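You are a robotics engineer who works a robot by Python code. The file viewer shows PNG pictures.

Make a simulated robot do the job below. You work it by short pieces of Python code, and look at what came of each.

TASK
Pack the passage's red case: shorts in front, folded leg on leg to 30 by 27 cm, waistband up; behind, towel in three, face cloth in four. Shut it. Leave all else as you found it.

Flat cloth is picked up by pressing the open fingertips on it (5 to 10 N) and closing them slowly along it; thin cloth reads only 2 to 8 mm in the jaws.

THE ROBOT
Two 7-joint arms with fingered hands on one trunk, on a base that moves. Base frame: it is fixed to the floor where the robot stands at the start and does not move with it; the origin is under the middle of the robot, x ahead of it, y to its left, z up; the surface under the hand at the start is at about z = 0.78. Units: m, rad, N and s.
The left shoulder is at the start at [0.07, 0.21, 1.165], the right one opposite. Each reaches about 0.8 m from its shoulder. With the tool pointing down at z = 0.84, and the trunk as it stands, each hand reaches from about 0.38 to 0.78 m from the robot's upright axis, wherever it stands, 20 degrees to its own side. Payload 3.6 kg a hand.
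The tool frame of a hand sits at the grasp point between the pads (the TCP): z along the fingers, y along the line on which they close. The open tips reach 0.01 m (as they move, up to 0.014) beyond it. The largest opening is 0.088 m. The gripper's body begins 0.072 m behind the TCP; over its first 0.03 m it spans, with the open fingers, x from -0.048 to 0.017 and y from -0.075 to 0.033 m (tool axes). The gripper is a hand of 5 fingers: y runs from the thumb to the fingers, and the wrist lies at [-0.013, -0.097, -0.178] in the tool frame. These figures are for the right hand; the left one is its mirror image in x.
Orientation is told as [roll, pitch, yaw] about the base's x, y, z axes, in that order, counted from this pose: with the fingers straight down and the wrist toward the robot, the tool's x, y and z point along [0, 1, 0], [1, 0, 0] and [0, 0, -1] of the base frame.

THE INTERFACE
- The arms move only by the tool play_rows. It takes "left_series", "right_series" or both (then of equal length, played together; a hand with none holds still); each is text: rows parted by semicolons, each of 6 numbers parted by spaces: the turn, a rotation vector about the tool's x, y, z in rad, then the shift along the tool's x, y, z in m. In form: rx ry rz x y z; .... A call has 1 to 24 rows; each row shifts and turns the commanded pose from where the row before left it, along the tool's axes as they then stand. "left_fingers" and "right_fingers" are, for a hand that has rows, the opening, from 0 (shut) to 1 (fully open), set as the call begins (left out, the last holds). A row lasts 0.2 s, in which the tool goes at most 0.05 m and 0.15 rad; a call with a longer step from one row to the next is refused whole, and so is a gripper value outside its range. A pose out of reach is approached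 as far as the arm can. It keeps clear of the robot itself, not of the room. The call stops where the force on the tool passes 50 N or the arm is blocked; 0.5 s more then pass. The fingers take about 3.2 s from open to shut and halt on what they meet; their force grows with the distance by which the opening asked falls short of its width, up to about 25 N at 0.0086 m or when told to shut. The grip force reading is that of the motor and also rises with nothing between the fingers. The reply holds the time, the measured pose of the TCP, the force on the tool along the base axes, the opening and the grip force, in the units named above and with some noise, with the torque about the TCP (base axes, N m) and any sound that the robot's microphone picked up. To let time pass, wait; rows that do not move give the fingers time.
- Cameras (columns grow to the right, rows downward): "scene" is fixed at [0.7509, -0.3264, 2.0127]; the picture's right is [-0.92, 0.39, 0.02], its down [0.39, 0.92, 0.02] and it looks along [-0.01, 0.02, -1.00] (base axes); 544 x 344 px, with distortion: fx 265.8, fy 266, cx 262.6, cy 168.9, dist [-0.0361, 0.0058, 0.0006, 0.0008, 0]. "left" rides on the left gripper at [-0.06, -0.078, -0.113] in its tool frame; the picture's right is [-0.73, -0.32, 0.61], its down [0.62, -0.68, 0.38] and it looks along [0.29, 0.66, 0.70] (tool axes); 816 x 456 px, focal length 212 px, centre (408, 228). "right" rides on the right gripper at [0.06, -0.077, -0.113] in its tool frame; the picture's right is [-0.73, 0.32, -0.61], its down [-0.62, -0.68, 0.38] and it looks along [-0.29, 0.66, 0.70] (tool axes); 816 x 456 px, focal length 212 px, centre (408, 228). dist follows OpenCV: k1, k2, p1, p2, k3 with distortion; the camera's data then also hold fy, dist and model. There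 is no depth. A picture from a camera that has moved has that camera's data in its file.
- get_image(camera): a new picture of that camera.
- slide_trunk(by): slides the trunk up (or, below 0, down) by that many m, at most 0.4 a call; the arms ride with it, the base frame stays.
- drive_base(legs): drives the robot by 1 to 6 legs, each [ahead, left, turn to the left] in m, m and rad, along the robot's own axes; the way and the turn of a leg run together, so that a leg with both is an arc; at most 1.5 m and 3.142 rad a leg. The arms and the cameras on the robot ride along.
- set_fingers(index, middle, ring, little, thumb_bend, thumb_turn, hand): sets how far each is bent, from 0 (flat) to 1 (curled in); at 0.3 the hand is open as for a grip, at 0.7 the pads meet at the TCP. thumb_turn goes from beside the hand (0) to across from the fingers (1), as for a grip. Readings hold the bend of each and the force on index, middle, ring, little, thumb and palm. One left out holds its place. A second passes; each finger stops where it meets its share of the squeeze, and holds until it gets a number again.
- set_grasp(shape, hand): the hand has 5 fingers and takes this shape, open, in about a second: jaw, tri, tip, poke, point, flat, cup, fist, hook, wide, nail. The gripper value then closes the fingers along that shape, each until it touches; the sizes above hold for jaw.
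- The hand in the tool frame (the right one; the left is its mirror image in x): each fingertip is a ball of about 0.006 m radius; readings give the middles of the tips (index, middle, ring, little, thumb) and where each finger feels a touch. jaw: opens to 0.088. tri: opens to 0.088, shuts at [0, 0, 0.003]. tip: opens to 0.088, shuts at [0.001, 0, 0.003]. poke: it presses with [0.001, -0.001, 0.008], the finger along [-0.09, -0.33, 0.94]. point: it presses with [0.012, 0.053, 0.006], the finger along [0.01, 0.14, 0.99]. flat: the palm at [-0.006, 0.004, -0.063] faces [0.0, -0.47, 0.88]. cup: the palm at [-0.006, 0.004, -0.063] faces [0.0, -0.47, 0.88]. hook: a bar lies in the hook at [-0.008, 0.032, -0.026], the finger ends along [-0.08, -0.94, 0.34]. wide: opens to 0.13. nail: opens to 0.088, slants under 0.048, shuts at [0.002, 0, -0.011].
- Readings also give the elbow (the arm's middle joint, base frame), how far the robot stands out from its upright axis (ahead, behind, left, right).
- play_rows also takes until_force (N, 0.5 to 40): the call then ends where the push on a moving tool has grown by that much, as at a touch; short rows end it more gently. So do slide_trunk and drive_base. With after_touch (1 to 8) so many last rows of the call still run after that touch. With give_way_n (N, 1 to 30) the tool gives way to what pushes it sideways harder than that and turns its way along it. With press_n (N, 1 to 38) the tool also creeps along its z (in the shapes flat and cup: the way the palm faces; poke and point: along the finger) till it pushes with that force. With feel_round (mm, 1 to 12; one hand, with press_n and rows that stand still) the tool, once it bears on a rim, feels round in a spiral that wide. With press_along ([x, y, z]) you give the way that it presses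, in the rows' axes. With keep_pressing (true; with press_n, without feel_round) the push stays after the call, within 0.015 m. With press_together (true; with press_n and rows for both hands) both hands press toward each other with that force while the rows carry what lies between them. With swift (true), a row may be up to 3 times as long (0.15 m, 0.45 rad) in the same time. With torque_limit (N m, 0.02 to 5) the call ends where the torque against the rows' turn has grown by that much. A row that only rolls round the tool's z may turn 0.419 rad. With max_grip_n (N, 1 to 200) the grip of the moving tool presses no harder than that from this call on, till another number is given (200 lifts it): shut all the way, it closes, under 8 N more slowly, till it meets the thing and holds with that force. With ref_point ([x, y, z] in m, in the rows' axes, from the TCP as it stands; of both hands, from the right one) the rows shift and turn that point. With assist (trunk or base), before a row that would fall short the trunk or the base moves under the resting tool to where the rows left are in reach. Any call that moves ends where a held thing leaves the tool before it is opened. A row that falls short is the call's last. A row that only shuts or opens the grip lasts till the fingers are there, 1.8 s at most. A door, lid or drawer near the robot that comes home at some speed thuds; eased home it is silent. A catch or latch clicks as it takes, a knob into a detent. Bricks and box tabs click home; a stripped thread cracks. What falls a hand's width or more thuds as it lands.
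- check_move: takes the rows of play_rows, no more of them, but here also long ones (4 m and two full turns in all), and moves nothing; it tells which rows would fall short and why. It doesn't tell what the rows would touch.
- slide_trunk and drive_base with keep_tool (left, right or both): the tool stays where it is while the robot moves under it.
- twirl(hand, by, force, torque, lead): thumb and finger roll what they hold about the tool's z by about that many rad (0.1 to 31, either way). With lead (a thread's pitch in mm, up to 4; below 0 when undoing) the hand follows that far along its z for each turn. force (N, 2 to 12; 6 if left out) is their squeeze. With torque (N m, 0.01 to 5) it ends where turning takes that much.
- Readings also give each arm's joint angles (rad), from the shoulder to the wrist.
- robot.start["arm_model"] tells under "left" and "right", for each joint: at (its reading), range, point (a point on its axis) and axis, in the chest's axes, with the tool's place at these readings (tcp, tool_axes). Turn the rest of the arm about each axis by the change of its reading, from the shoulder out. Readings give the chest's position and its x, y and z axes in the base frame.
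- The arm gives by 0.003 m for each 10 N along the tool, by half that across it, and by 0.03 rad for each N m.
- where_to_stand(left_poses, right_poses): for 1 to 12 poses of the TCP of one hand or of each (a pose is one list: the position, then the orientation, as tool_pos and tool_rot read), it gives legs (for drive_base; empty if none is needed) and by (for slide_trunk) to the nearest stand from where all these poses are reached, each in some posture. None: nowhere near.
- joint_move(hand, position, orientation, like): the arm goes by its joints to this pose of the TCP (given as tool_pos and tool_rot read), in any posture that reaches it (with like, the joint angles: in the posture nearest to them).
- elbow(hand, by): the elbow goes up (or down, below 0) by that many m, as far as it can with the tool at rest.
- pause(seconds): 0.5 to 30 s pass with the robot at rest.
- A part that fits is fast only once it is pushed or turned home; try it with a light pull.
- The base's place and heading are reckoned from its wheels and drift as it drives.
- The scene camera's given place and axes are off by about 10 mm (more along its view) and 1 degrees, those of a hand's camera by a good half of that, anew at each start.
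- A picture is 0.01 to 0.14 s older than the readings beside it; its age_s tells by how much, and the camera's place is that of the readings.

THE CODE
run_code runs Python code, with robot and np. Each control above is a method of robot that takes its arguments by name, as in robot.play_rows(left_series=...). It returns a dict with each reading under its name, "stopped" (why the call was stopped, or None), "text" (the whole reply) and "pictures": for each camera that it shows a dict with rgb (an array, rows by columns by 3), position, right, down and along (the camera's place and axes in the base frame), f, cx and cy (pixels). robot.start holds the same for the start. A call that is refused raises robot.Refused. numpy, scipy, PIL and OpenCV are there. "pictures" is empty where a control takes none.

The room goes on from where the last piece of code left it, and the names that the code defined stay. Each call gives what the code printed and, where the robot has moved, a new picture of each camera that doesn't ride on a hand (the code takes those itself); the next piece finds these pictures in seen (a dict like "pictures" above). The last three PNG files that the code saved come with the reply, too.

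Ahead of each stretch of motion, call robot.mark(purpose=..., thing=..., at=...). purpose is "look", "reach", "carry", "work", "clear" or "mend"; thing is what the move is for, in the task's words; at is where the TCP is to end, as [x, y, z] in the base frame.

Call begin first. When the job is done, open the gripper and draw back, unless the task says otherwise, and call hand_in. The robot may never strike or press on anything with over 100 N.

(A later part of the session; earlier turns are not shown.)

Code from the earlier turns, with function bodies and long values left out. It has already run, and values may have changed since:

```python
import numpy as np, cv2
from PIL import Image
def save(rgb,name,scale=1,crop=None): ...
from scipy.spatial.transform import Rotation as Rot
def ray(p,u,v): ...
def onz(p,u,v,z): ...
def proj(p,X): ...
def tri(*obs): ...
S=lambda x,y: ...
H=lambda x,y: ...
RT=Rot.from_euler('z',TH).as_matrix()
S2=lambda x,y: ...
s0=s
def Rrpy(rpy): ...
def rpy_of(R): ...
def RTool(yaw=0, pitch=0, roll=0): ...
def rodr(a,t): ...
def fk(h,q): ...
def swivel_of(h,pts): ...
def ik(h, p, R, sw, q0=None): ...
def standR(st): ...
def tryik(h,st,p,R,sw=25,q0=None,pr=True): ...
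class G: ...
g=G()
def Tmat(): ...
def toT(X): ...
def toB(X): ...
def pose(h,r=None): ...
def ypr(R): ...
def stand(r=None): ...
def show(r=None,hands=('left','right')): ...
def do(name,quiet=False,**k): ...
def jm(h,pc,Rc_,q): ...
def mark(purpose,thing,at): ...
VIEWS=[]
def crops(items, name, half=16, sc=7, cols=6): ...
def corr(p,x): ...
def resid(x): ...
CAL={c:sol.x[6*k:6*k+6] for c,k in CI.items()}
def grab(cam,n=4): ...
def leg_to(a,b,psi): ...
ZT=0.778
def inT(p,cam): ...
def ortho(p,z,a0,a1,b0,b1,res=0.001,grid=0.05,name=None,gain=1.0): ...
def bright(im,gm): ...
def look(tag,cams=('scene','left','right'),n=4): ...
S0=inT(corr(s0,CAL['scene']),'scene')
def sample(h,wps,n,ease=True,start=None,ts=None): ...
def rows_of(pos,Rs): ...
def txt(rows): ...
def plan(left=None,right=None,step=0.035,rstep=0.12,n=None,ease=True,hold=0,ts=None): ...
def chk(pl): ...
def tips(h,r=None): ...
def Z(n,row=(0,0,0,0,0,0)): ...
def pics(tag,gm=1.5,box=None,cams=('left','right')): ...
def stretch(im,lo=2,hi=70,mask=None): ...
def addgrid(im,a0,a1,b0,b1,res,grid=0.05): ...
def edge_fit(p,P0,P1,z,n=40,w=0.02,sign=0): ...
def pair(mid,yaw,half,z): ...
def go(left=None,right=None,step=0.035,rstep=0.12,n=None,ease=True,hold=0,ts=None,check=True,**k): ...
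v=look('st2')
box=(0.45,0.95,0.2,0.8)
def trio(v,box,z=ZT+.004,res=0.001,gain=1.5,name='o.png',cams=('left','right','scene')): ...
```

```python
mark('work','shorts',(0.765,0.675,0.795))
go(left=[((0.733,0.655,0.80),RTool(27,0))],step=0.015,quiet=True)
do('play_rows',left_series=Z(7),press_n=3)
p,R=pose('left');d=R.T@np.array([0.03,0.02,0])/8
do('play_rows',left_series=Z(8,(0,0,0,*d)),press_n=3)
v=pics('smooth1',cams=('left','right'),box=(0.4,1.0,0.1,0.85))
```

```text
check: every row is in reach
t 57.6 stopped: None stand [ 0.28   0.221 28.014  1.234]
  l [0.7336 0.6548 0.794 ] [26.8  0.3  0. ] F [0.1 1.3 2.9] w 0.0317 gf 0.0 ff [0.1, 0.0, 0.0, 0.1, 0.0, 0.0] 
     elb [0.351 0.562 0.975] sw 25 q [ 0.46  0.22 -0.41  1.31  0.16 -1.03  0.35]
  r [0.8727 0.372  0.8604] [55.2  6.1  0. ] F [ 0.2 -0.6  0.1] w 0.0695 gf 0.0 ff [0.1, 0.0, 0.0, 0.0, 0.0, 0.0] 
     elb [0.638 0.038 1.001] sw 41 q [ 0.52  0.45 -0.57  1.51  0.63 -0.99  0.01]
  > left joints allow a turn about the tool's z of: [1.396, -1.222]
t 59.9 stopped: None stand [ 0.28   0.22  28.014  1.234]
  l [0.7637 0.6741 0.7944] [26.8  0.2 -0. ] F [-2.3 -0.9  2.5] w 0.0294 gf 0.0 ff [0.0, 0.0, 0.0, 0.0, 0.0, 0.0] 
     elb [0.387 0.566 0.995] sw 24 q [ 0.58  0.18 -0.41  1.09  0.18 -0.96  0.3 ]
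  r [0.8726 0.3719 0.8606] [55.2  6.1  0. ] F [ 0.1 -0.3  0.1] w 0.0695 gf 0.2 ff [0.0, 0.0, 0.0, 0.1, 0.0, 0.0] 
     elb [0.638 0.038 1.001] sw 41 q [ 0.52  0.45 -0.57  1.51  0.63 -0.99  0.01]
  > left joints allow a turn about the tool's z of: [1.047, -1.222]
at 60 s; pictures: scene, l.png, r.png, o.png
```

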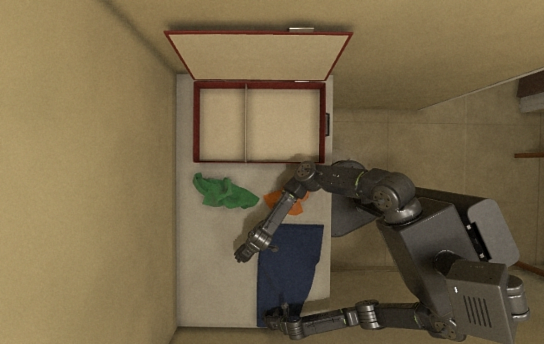

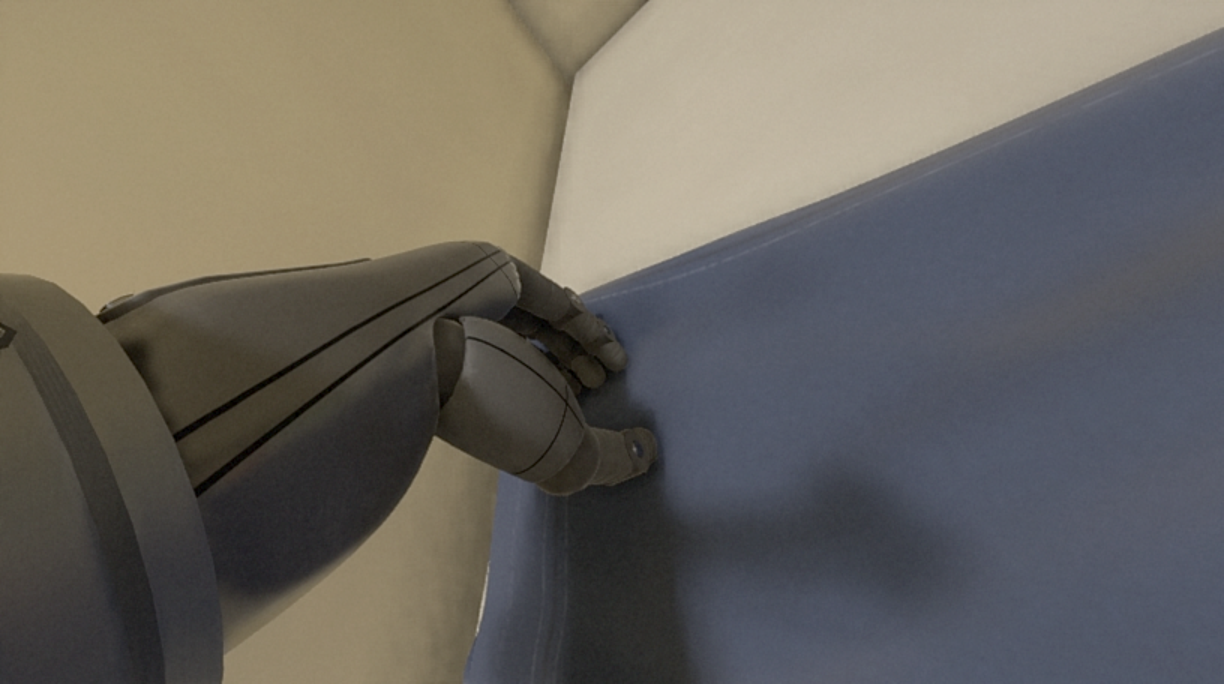

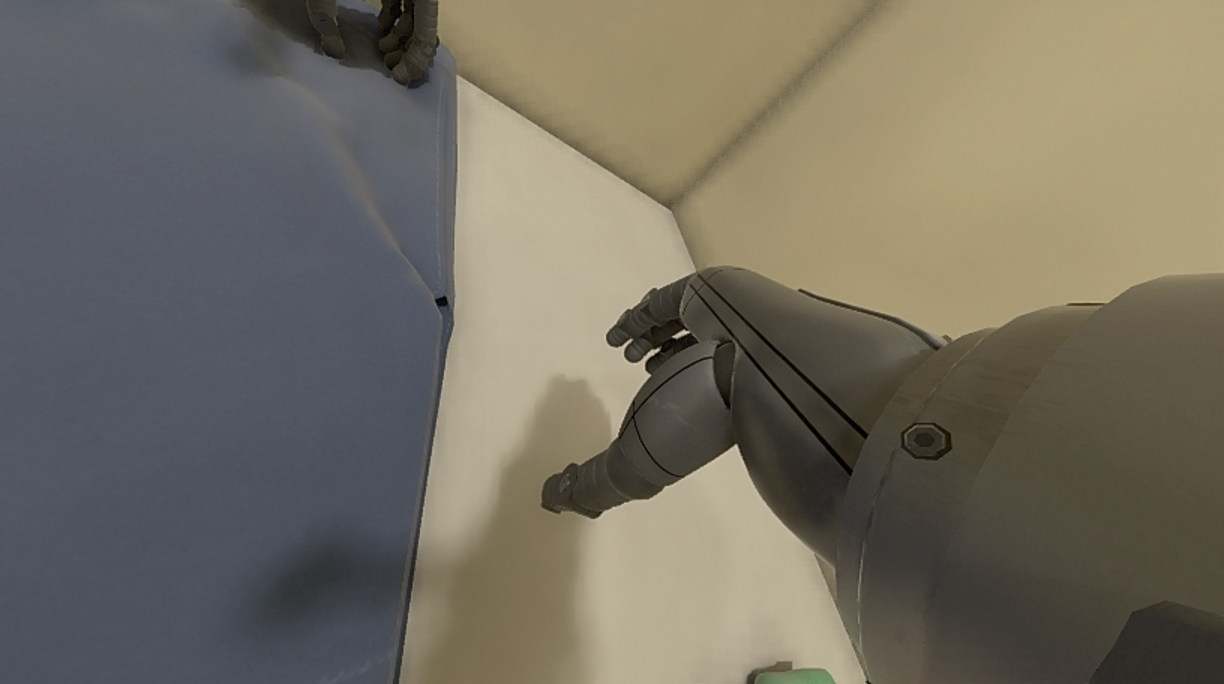

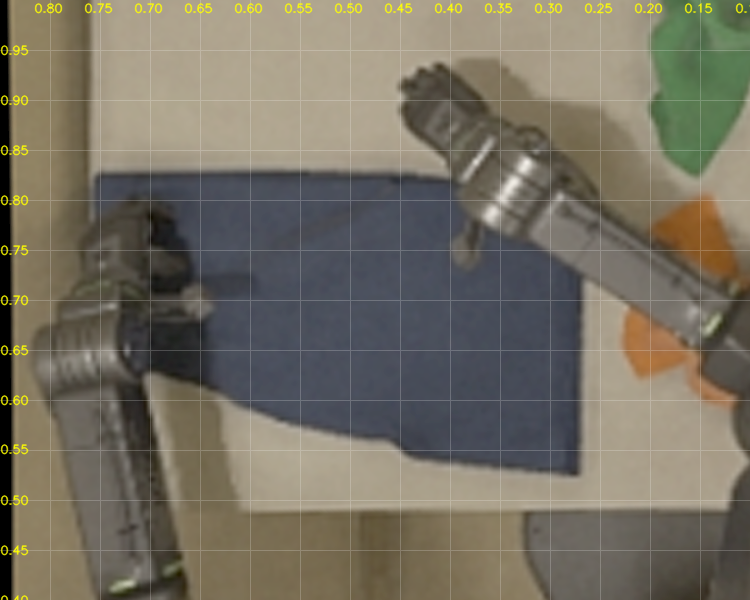

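```python
mark('reach','shorts',(0.61,0.523,0.795))
go(left=[((0.762,0.668,0.825),RTool(28,1)),((0.739,0.476,0.84),RTool(55,4))],left_fingers=0.8,ts=np.array([0.25,1]),quiet=True)
do('slide_trunk',by=0.056,quiet=True)
do('drive_base',legs=[leg_to(0.38,0.05,63)])
v=look('stA')
trio(v,(0.45,0.95,0.2,0.8))
save(bright(v['left']['rgb'],1.5),'l.png',1.5);save(bright(v['right']['rgb'],1.5),'r.png',1.5)
```

```text
check: every row is in reach
t 67.9 stopped: None stand [ 0.378  0.052 62.962  1.29 ]
  l [0.6064 0.5246 0.8947] [90.1  4.1  0.1] F [-0.3  0.3 -0.1] w 0.068 gf 0.0 ff [0.1, 0.1, 0.0, 0.0, 0.0, 0.0] 
     elb [0.346 0.477 1.212] sw 104 q [ 1.36  0.12 -2.04  1.48  0.71 -1.42  2.17]
  r [0.7763 0.5148 0.9161] [90.2  6.1  0. ] F [ 0.   0.2 -0.2] w 0.0695 gf 0.1 ff [0.0, 0.1, 0.0, 0.0, 0.1, 0.0] 
     elb [0.774 0.106 1.057] sw 41 q [ 0.52  0.45 -0.57  1.52  0.63 -0.99  0.02]
at 68 s; pictures: scene, o.png, l.png, r.png
```

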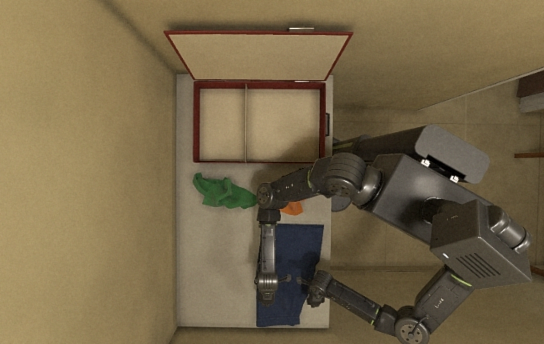

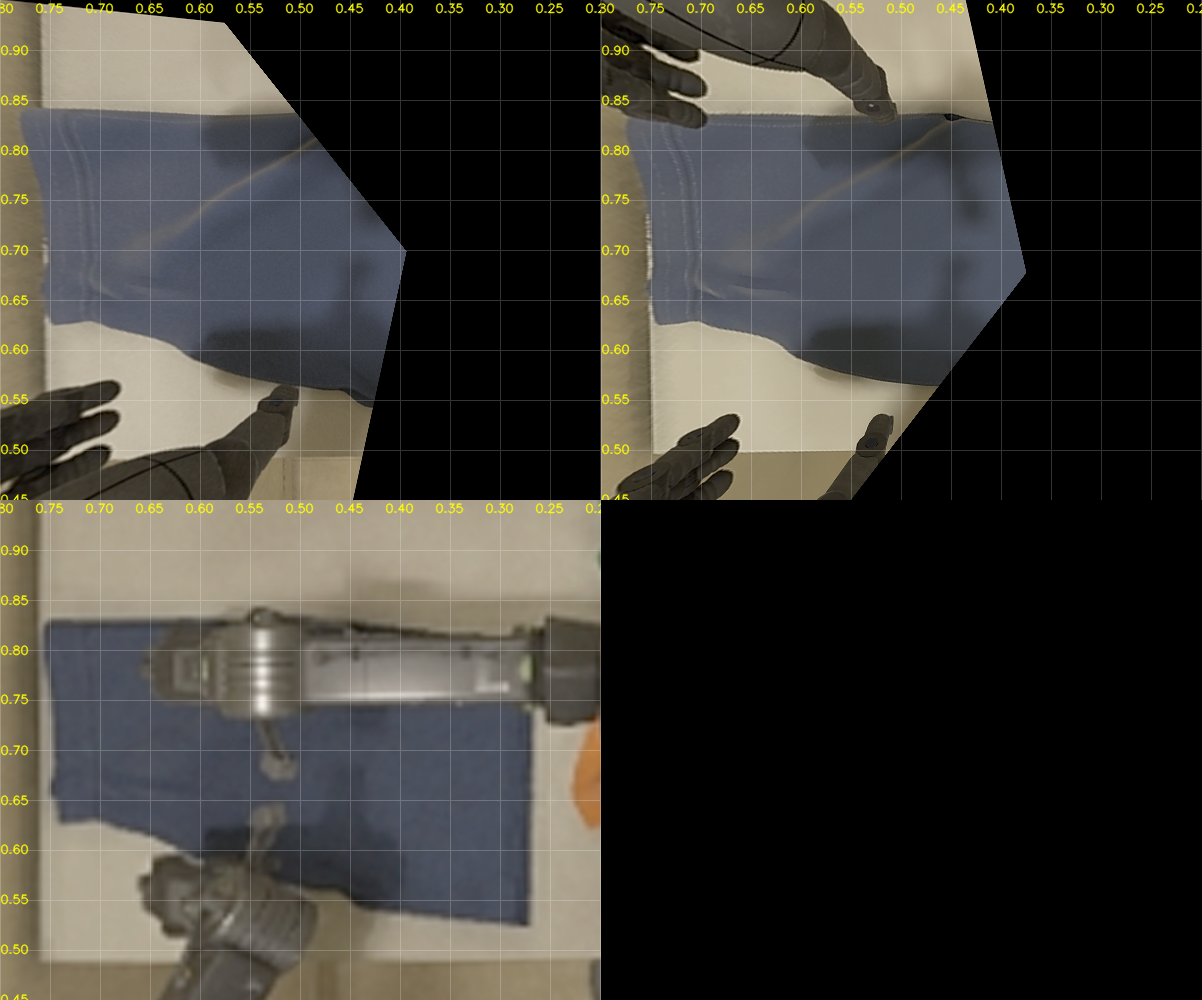

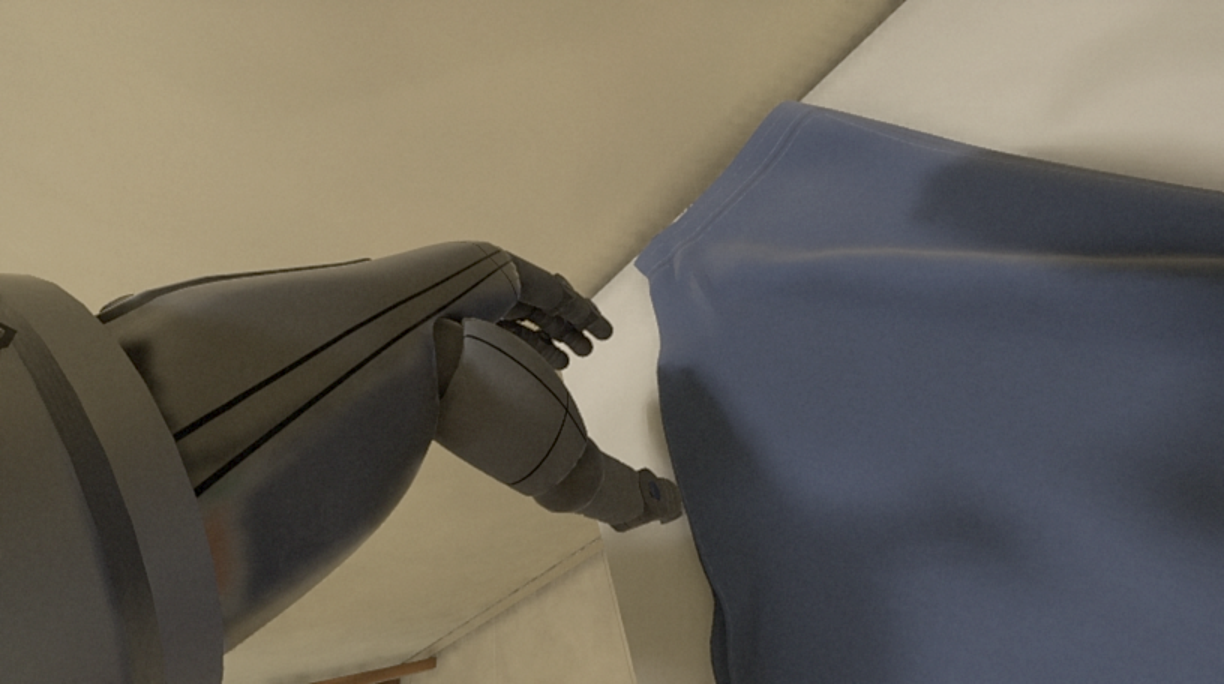

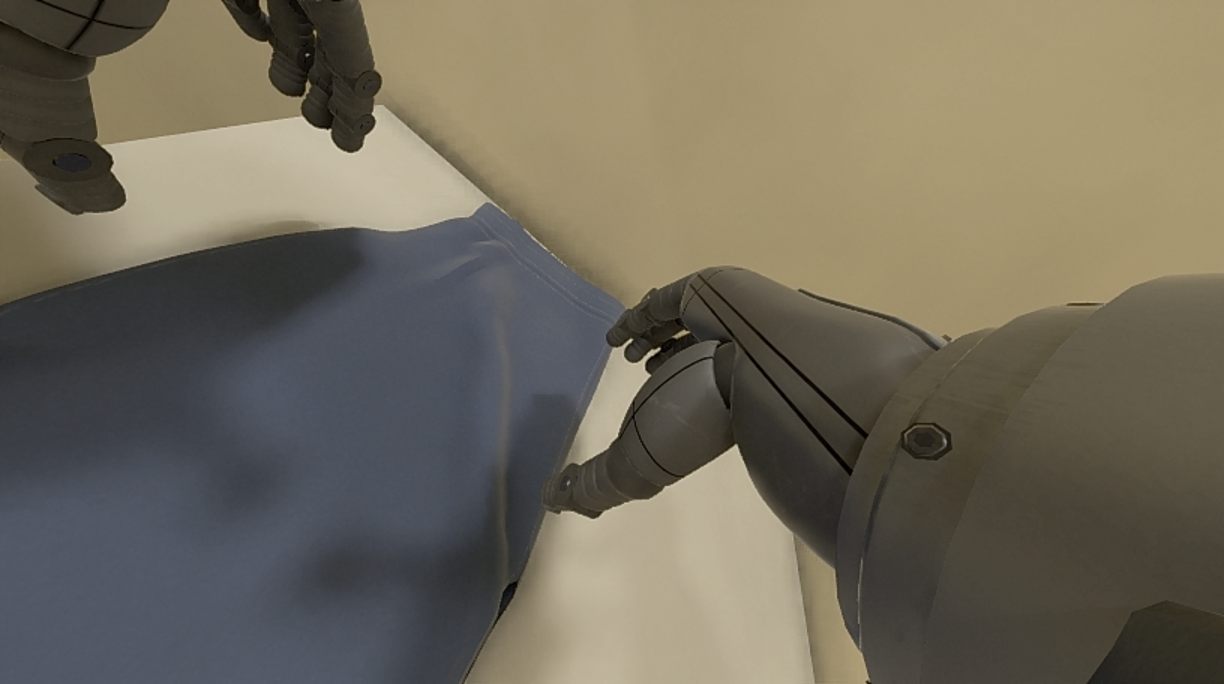

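```python
g.off=g.off+np.array([-0.005,0.006,0])
def predict(h,pl,verbose=True):
    # rough min-norm follow of rows from the present joints; reports wrist bend and elbow reach
    rows=np.array([[float(x) for x in r.split()] for r in pl[h+'_series'].split(';')])
    q=np.array(g.last[h+'_joint angles'],float);p,R,_,_=fk(h,q);Rc,c=standR(stand());out=[]
    sw=swivel_of(h,fk(h,q)[2])
    for r in rows:
        p=p+R@r[3:];R=R@Rot.from_rotvec(r[:3]).as_matrix()
        for it in range(8):
            pp,RR,pts,ax=fk(h,q);e=np.r_[p-pp,Rot.from_matrix(R@RR.T).as_rotvec()*0.3]
            J=np.vstack([np.cross(ax,pp-pts).T,ax.T*0.3]);q=q+J.T@np.linalg.solve(J@J.T+1e-4*np.eye(6),e)
        pts=fk(h,q)[2];out.append(np.r_[Rc@pts[3]+c,swivel_of(h,pts),q])
    o=np.array(out)
    if verbose: print(' pred',h[0],'q6 max %.2f'%np.abs(o[:,9]).max(),'q4 %.2f..%.2f'%(o[:,7].min(),o[:,7].max()),'elb b %.2f..%.2f zmin %.2f'%(o[:,1].min(),o[:,1].max(),o[:,2].min()),'sw end %.0f'%o[-1,3],'q end',o[-1,4:].round(2))
    return o
mark('work','shorts',(0.607,0.523,0.795))
go(left=[((0.607,0.523,0.803),RTool(90))],right=[((0.787,0.523,0.806),RTool(90))],left_fingers=1,right_fingers=1,step=0.02,quiet=True)
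do('play_rows',left_series=Z(2,(0,0,0,0,0,0.003))+'; '+Z(5),right_series=Z(2,(0,0,0,0,0,0.004))+'; '+Z(5),press_n=9)
do('play_rows',left_series=Z(18),right_series=Z(18),left_fingers=0,right_fingers=0,press_n=9)
v=pics('pinch2',box=(0.4,1.0,0.1,0.85))
```

```text
check: every row is in reach
t 72.0 stopped: None stand [ 0.371  0.055 62.97   1.289]
  l [0.6068 0.5226 0.7919] [90.1  0.7  0.1] F [-1.9 -0.6  7.5] w 0.0819 gf 0.1 ff [0.0, 0.0, 0.0, 0.0, 0.1, 0.0] 
     elb [0.365 0.443 1.149] sw 104 q [ 1.15 -0.01 -2.12  1.11  0.67 -1.18  2.14]
  r [0.7868 0.5233 0.7919] [90.   0.8 -0.2] F [ 0.5 -2.8  9.6] w 0.0804 gf 0.1 ff [0.1, 0.1, 0.0, 0.0, 0.0, 0.0] 
     elb [0.739 0.149 1.052] sw 40 q [ 0.58  0.3  -0.64  0.98  0.71 -0.72 -0.23]
  > left joints allow a turn about the tool's z of: [2.269, -0.698] | right joints allow a turn about the tool's z of: [1.571, -0.524]
t 80.8 stopped: None stand [ 0.371  0.056 62.974  1.289]
  l [0.6073 0.5231 0.7949] [89.9 -0.   0. ] F [0.4 0.4 9.1] w 0.0 gf 25.7 ff [0.1, 0.0, 0.0, 0.0, 0.0, 0.0] 
     elb [0.362 0.445 1.151] sw 104 q [ 1.15 -0.   -2.11  1.12  0.68 -1.19  2.13]
  r [0.7853 0.5239 0.7953] [90.3  0.6 -0.1] F [-2.9 -0.1  8.1] w 0.0107 gf 25.3 ff [0.0, 0.0, 0.1, 0.1, 0.1, 0.0] 
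     elb [0.741 0.149 1.052] sw 40 q [ 0.58  0.31 -0.64  1.    0.71 -0.73 -0.23]
  > left joints allow a turn about the tool's z of: [2.269, -0.698] | right joints allow a turn about the tool's z of: [1.571, -0.524]
at 83 s; pictures: scene, l.png, r.png, o.png
```

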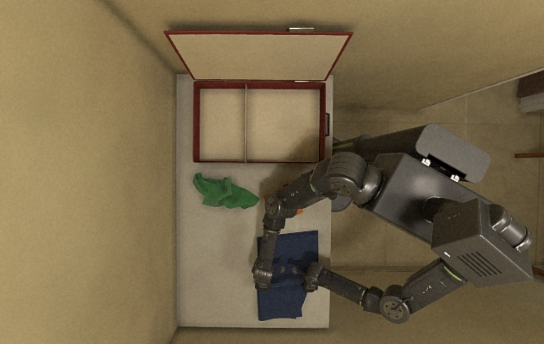

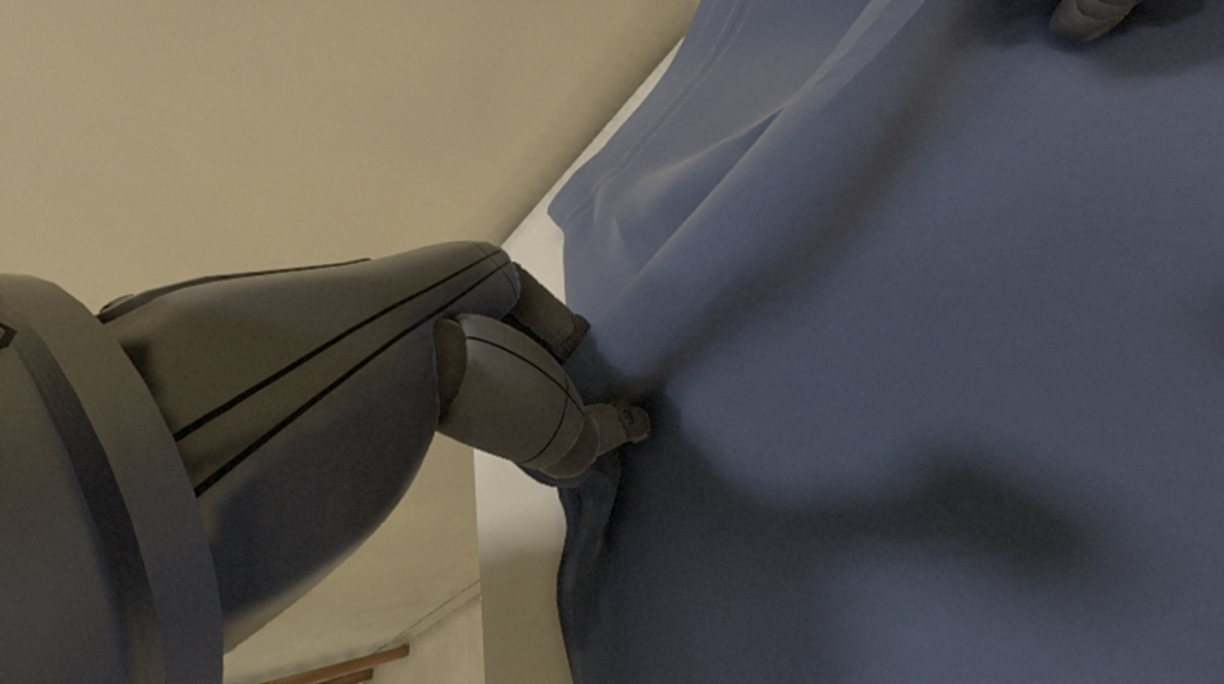

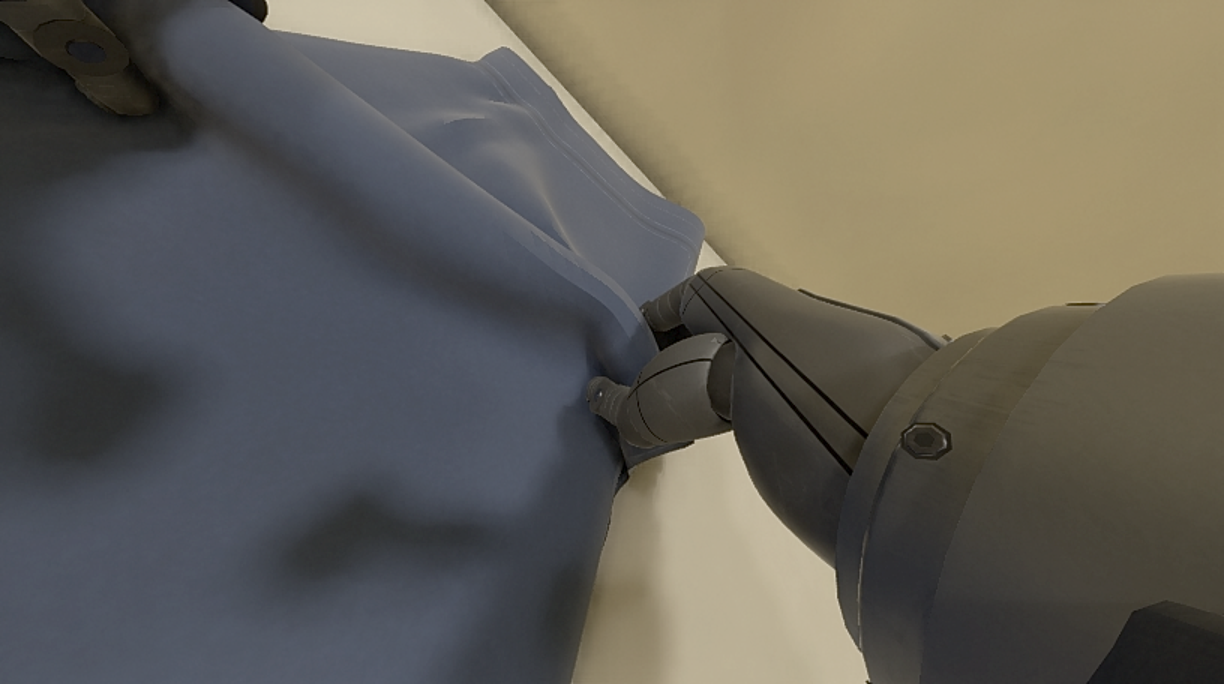

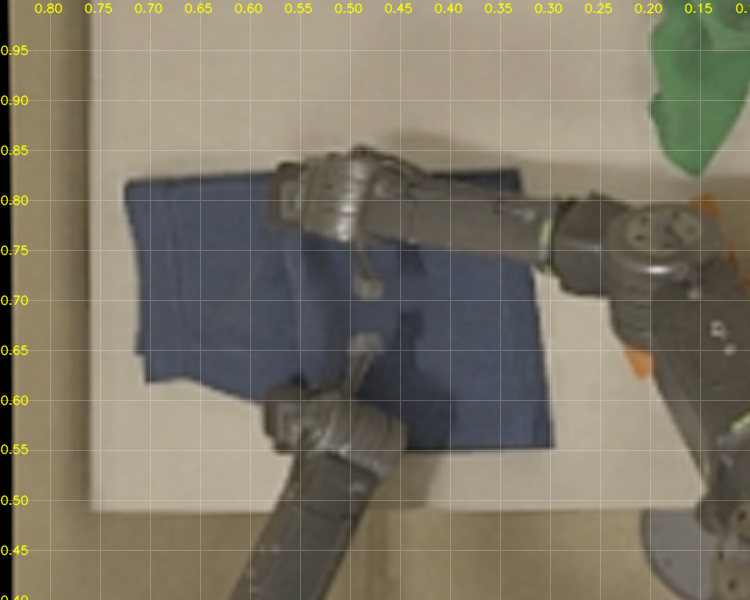

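```python
mark('carry','shorts',(0.65,-0.185,0.82))
print(g.last['right_fingertips'],g.last['left_fingertips'])
L_=[((0.607,0.523,0.90),RTool(90,6))];R_=[((0.787,0.523,0.90),RTool(90,6))]
pl=plan(L_,R_,step=0.015);predict('left',pl);predict('right',pl)
do('slide_trunk',by=0.105,until_force=15)
v=pics('lift2',box=(0.4,1.0,0.1,0.85))
```

```text
[[0.0032, 0.0215, 0.0033], [-0.0101, 0.0148, 0.006], [-0.0238, 0.0129, 0.0003], [-0.0362, 0.0131, -0.0097], [0.0023, 0.0037, -0.0011]] [[-0.0048, 0.0045, 0.0049], [0.009, 0.0029, 0.0037], [0.024, -0.0003, 0.0001], [0.0358, 0.0005, -0.0107], [-0.0014, -0.0118, 0.0027]]
 pred l q6 max 1.45 q4 1.16..1.48 elb b 0.45..0.48 zmin 1.16 sw end 105 q end [ 1.37  0.08 -2.06  1.48  0.7  -1.45  2.2 ]
 pred r q6 max 0.93 q4 1.04..1.42 elb b 0.11..0.14 zmin 1.05 sw end 41 q end [ 0.54  0.45 -0.57  1.42  0.67 -0.93 -0.05]
t 90.2 stopped: None stand [ 0.373  0.059 62.97   1.392]
  l [0.6072 0.5235 0.895 ] [90.1 -0.   0.1] F [ 0.9  0.8 -1.2] w 0.0 gf 24.7 ff [0.1, 0.0, 0.0, 0.1, 0.1, 0.1] 
     elb [0.362 0.445 1.253] sw 104 q [ 1.15 -0.   -2.11  1.13  0.67 -1.19  2.14]
  r [0.7871 0.5231 0.8951] [90.1  0.1  0. ] F [-0.4 -0.4 -1. ] w 0.0095 gf 25.0 ff [0.0, 0.1, 0.1, 0.1, 0.0, 0.0] 
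     elb [0.741 0.147 1.155] sw 41 q [ 0.57  0.32 -0.64  1.01  0.7  -0.74 -0.22]
at 90 s; pictures: scene, l.png, r.png, o.png
```

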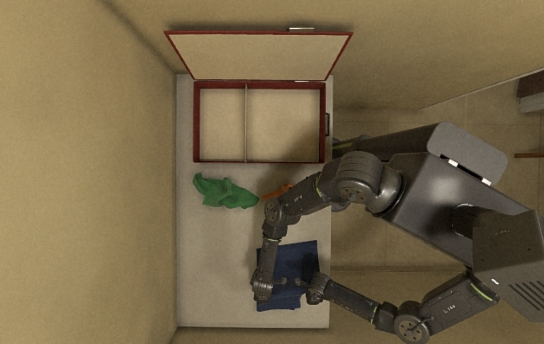

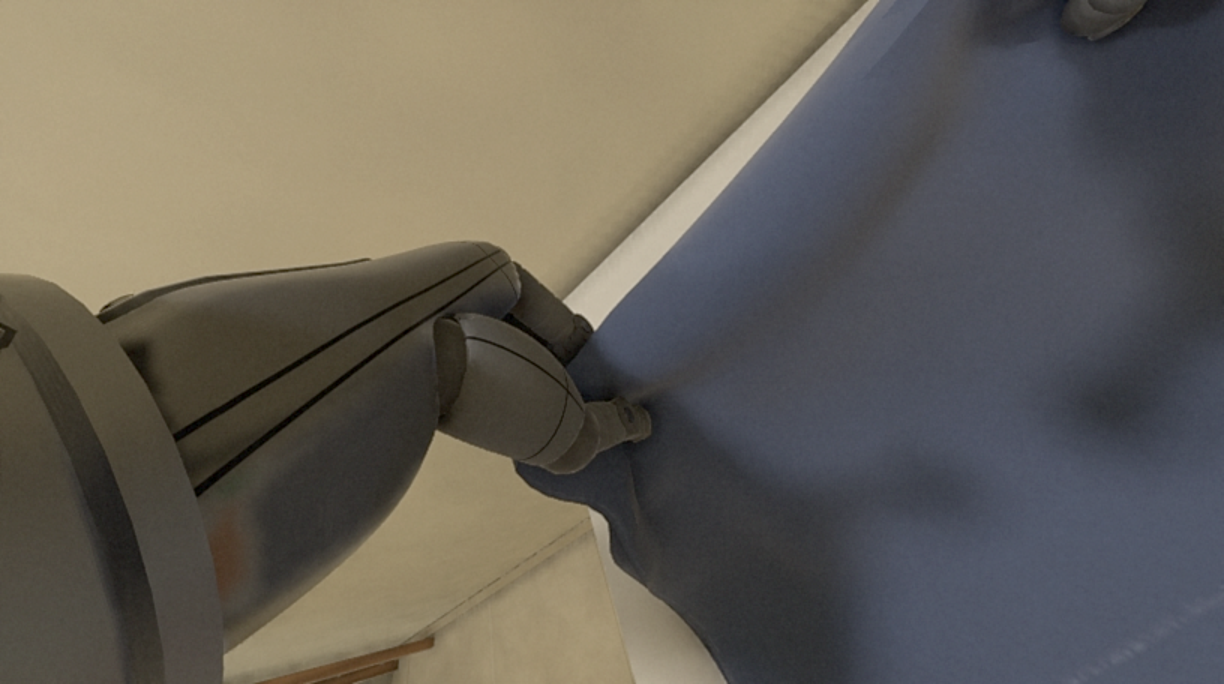

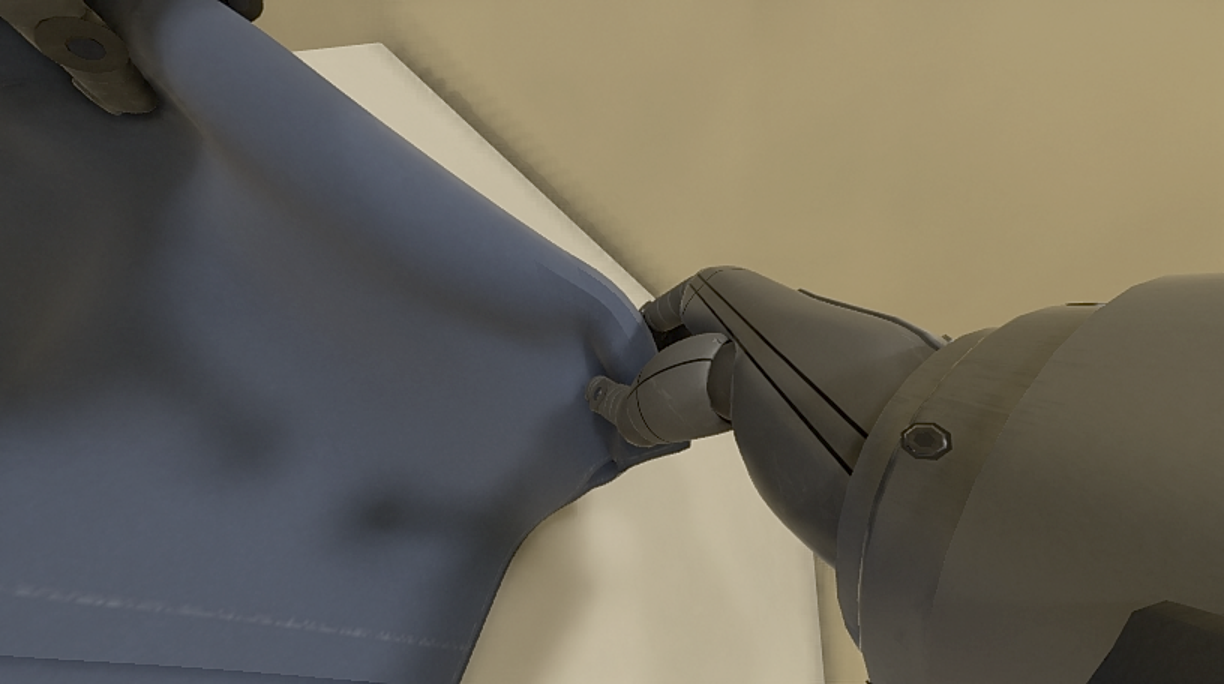

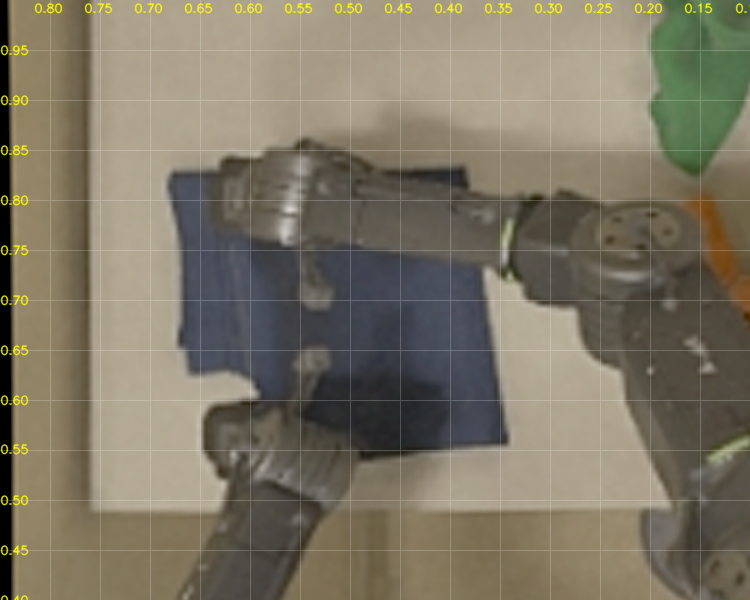

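```python
for yw,pt,mid in ((63,30,(0.68,0.53)),(60,38,(0.68,0.55)),(50,35,(0.70,0.53))):
    W=[((0.697,0.523),84,14,1.0),(mid,yw,pt,1.125)]
    L_=[(pair(m,y,0.09,z)[0],RTool(y,p)) for m,y,p,z in W];R_=[(pair(m,y,0.09,z)[1],RTool(y,p)) for m,y,p,z in W]
    pl=plan(L_,R_,step=0.016,ts=np.array([.45,1]));predict('left',pl);predict('right',pl);chk(pl)
```

```text
pred l q6 max 1.47 q4 1.16..1.92 elb b 0.45..0.51 zmin 1.26 sw end 120 q end [ 1.69  0.28 -2.25  1.92  0.24 -1.38  2.2 ]
 pred r q6 max 1.06 q4 1.06..2.06 elb b 0.06..0.14 zmin 1.10 sw end 19 q end [ 0.18  0.26 -0.34  2.06 -0.17 -1.06  0.48]
check: every row is in reach
 pred l q6 max 1.48 q4 1.16..1.86 elb b 0.45..0.51 zmin 1.26 sw end 124 q end [ 1.68  0.28 -2.34  1.86  0.05 -1.37  2.29]
 pred r q6 max 0.87 q4 1.06..2.00 elb b 0.06..0.14 zmin 1.09 sw end 10 q end [ 0.12  0.12 -0.31  2.   -0.39 -0.87  0.5 ]
check: every row is in reach
 pred l q6 max 1.46 q4 1.17..1.82 elb b 0.45..0.51 zmin 1.26 sw end 124 q end [ 1.69  0.3  -2.32  1.82 -0.01 -1.15  2.23]
 pred r q6 max 1.05 q4 1.06..2.08 elb b 0.06..0.14 zmin 1.09 sw end 9 q end [ 0.09  0.11 -0.32  2.08 -0.54 -1.05  0.61]
check: every row is in reach
at 90 s; pictures: scene
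```

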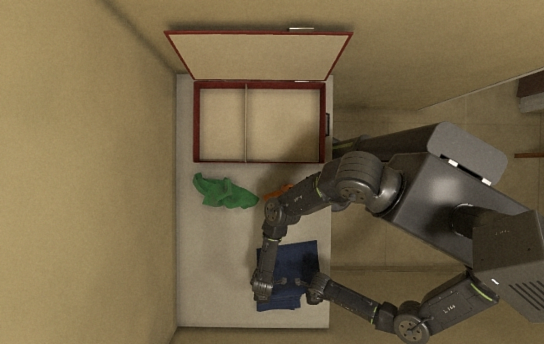

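```python
W=[((0.71,0.525),86,14,1.0),((0.747,0.542),78,30,1.125)]
L_=[(pair(m,y,0.09,z)[0],RTool(y,p)) for m,y,p,z in W];R_=[(pair(m,y,0.09,z)[1],RTool(y,p)) for m,y,p,z in W]
pl=plan(L_,R_,step=0.016,ts=np.array([.45,1]));o=predict('left',pl);predict('right',pl);chk(pl)
for sw in (110,130,150): tryik('left',stand(),*L_[-1],sw,o[-1,4:])
# case heights from earlier views
V=[x for x in VIEWS if x['tag']=='start'][0]
r0T=corr(V['right'],CAL['right']);s0T=corr(s0,CAL['scene'])
X,e=tri((s0T,*S(738,610)),(r0T,*H(449,375)));print(X@RT,e)
X,e=tri((s0T,*S(215,606)),(r0T,*H(751,226)));print(X@RT,e)
ortho(S0,0.885,0.45,1.2,-0.48,0.05,res=0.0007,name='o.png',gain=1.4);
```

```text
pred l q6 max 1.57 q4 1.16..1.59 elb b 0.45..0.48 zmin 1.26 sw end 115 q end [ 1.6   0.01 -2.12  1.59  0.49 -1.57  2.18]
 pred r q6 max 0.78 q4 1.06..1.77 elb b 0.07..0.14 zmin 1.15 sw end 36 q end [ 0.38  0.51 -0.32  1.77  0.44 -0.78  0.19]
check: every row is in reach
l [0.659 0.561 1.125] err 0.001 sw 137 elb [0.41 0.45 1.44] wr [0.61 0.39 1.23] q [ 1.8  -0.16 -2.39  1.58  0.74 -1.39  2.4 ]
l [0.659 0.561 1.125] err 0.000 sw 137 elb [0.41 0.45 1.44] wr [0.61 0.39 1.23] q [ 1.8  -0.16 -2.39  1.58  0.74 -1.39  2.4 ]
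l [0.659 0.561 1.125] err 0.000 sw 150 elb [0.43 0.42 1.46] wr [0.61 0.39 1.23] q [ 1.9  -0.28 -2.53  1.58  0.86 -1.28  2.52]
[ 0.5492 -0.0144  0.8793] [0.0012, 0.0012]
[ 1.1031 -0.0116  0.8726] [0.0007, 0.0007]
at 90 s; pictures: scene, o.png
```

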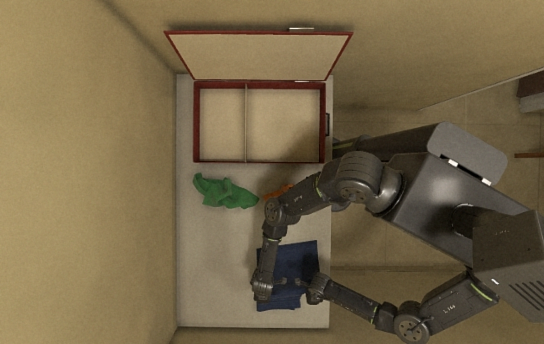

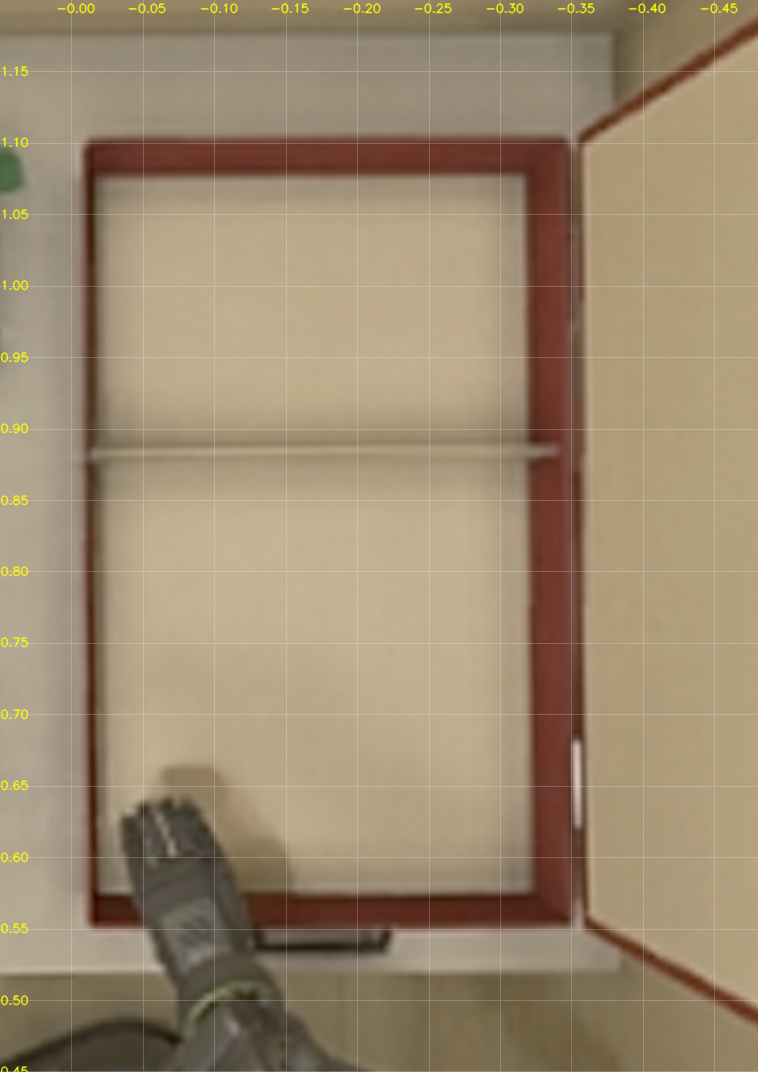

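```python
W=[((0.705,0.523),85,14,1.0),((0.765,0.52),72,32,1.125)]
L_=[(pair(m,y,0.09,z)[0],RTool(y,p)) for m,y,p,z in W];R_=[(pair(m,y,0.09,z)[1],RTool(y,p)) for m,y,p,z in W]
pl=plan(L_,R_,step=0.016,ts=np.array([.45,1]));o=predict('left',pl);predict('right',pl)
go(L_,R_,step=0.016,ts=np.array([.45,1]),hold=0)
v=pics('hang',box=(0.4,1.1,0.1,0.95))
```

```text
pred l q6 max 1.53 q4 1.16..1.61 elb b 0.45..0.48 zmin 1.26 sw end 116 q end [ 1.6  -0.02 -2.14  1.59  0.42 -1.52  2.17]
 pred r q6 max 0.80 q4 1.05..1.87 elb b 0.04..0.14 zmin 1.14 sw end 35 q end [ 0.26  0.52 -0.24  1.87  0.31 -0.78  0.29]
check: every row is in reach
t 95.9 stopped: None stand [ 0.374  0.058 62.97   1.394]
  l [0.6782 0.5475 1.1261] [72.  32.  -0.5] F [ 0.4  0.1 -1.4] w 0.0 gf 25.3 ff [0.0, 0.0, 0.1, 0.1, 0.0, 0.0] 
     elb [0.406 0.452 1.428] sw 132 q [ 1.75 -0.14 -2.34  1.6   0.59 -1.42  2.36]
  r [0.8496 0.493  1.1256] [71.6 31.9  0.2] F [-0.3  0.6 -1.2] w 0.0065 gf 25.2 ff [0.1, 0.1, 0.0, 0.0, 0.0, 0.0] 
     elb [0.759 0.043 1.138] sw 34 q [ 0.26  0.5  -0.23  1.87  0.3  -0.79  0.28]
  > left joints allow a turn about the tool's z of: [1.745, -0.524] | right joints allow a turn about the tool's z of: [1.047, -4.014]
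at 96 s; pictures: scene, l.png, r.png, o.png
```

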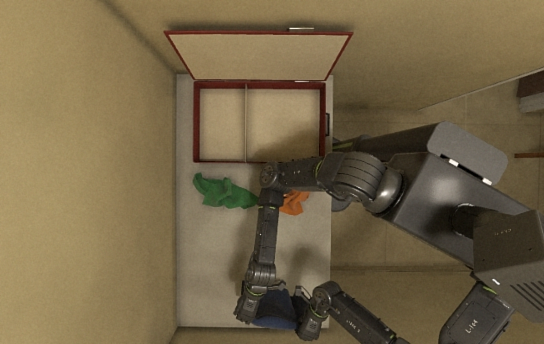

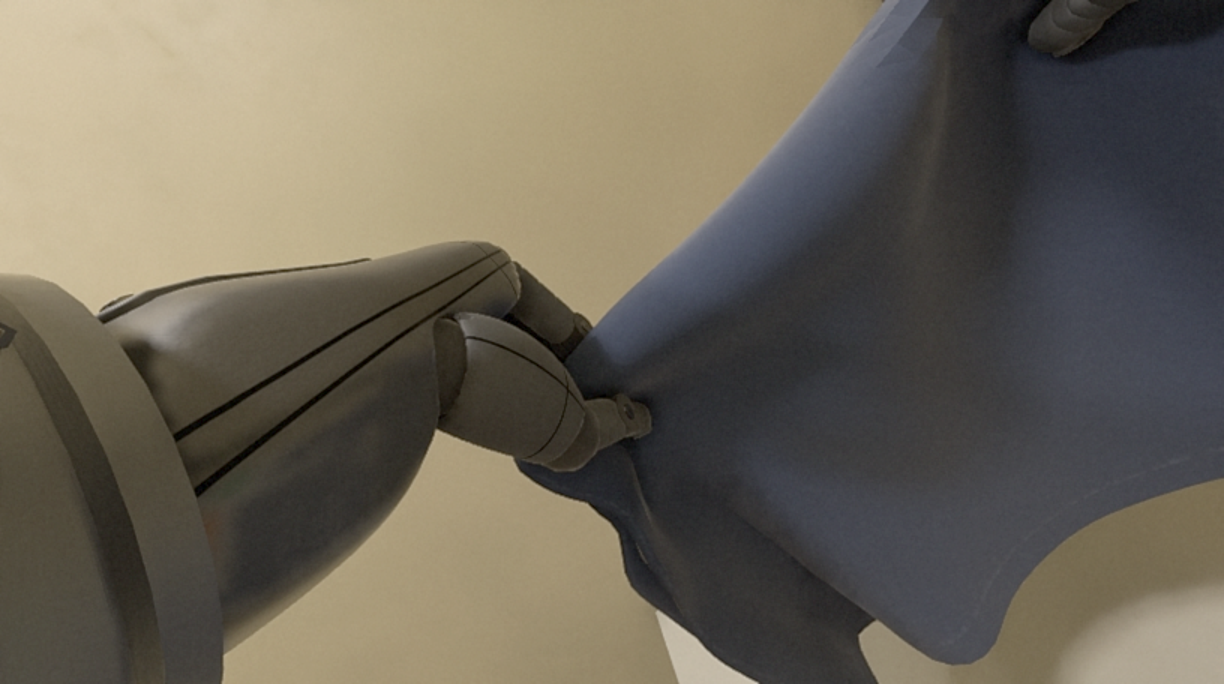

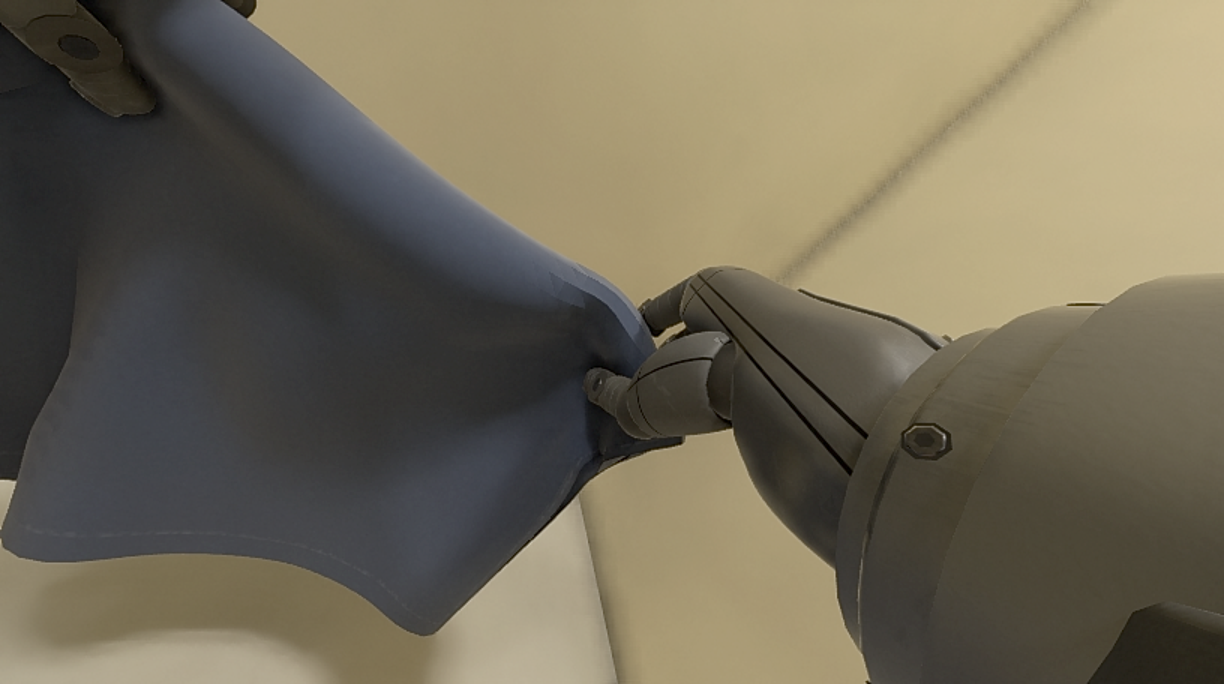

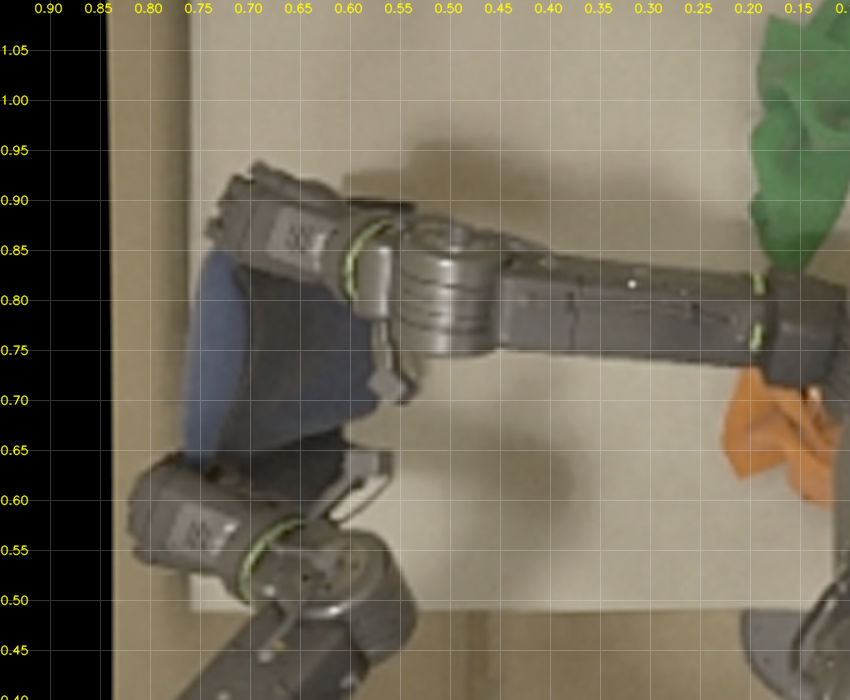

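```python
do('drive_base',legs=[leg_to(0.25,0.075,-12)])
v=pics('overcase',box=(0.4,1.15,-0.5,0.15))
```

```text
t 99.9 stopped: None stand [  0.251   0.07  -11.99    1.394]
  l [ 0.8028 -0.0963  1.1251] [-3.  31.9 -0.3] F [-0.5 -0.1 -0.7] w 0.0 gf 25.0 ff [0.0, 0.1, 0.0, 0.0, 0.0, 0.0] 
     elb [0.64  0.141 1.428] sw 132 q [ 1.75 -0.14 -2.34  1.6   0.59 -1.42  2.36]
  r [ 0.7943 -0.2765  1.1249] [-3.3 31.9  0.2] F [ 0.2 -0.3 -0.4] w 0.0048 gf 25.3 ff [0.0, 0.0, 0.0, 0.0, 0.1, 0.0] 
     elb [ 0.337 -0.305  1.138] sw 34 q [ 0.26  0.5  -0.23  1.87  0.3  -0.78  0.28]
at 102 s; pictures: scene, l.png, r.png, o.png
```

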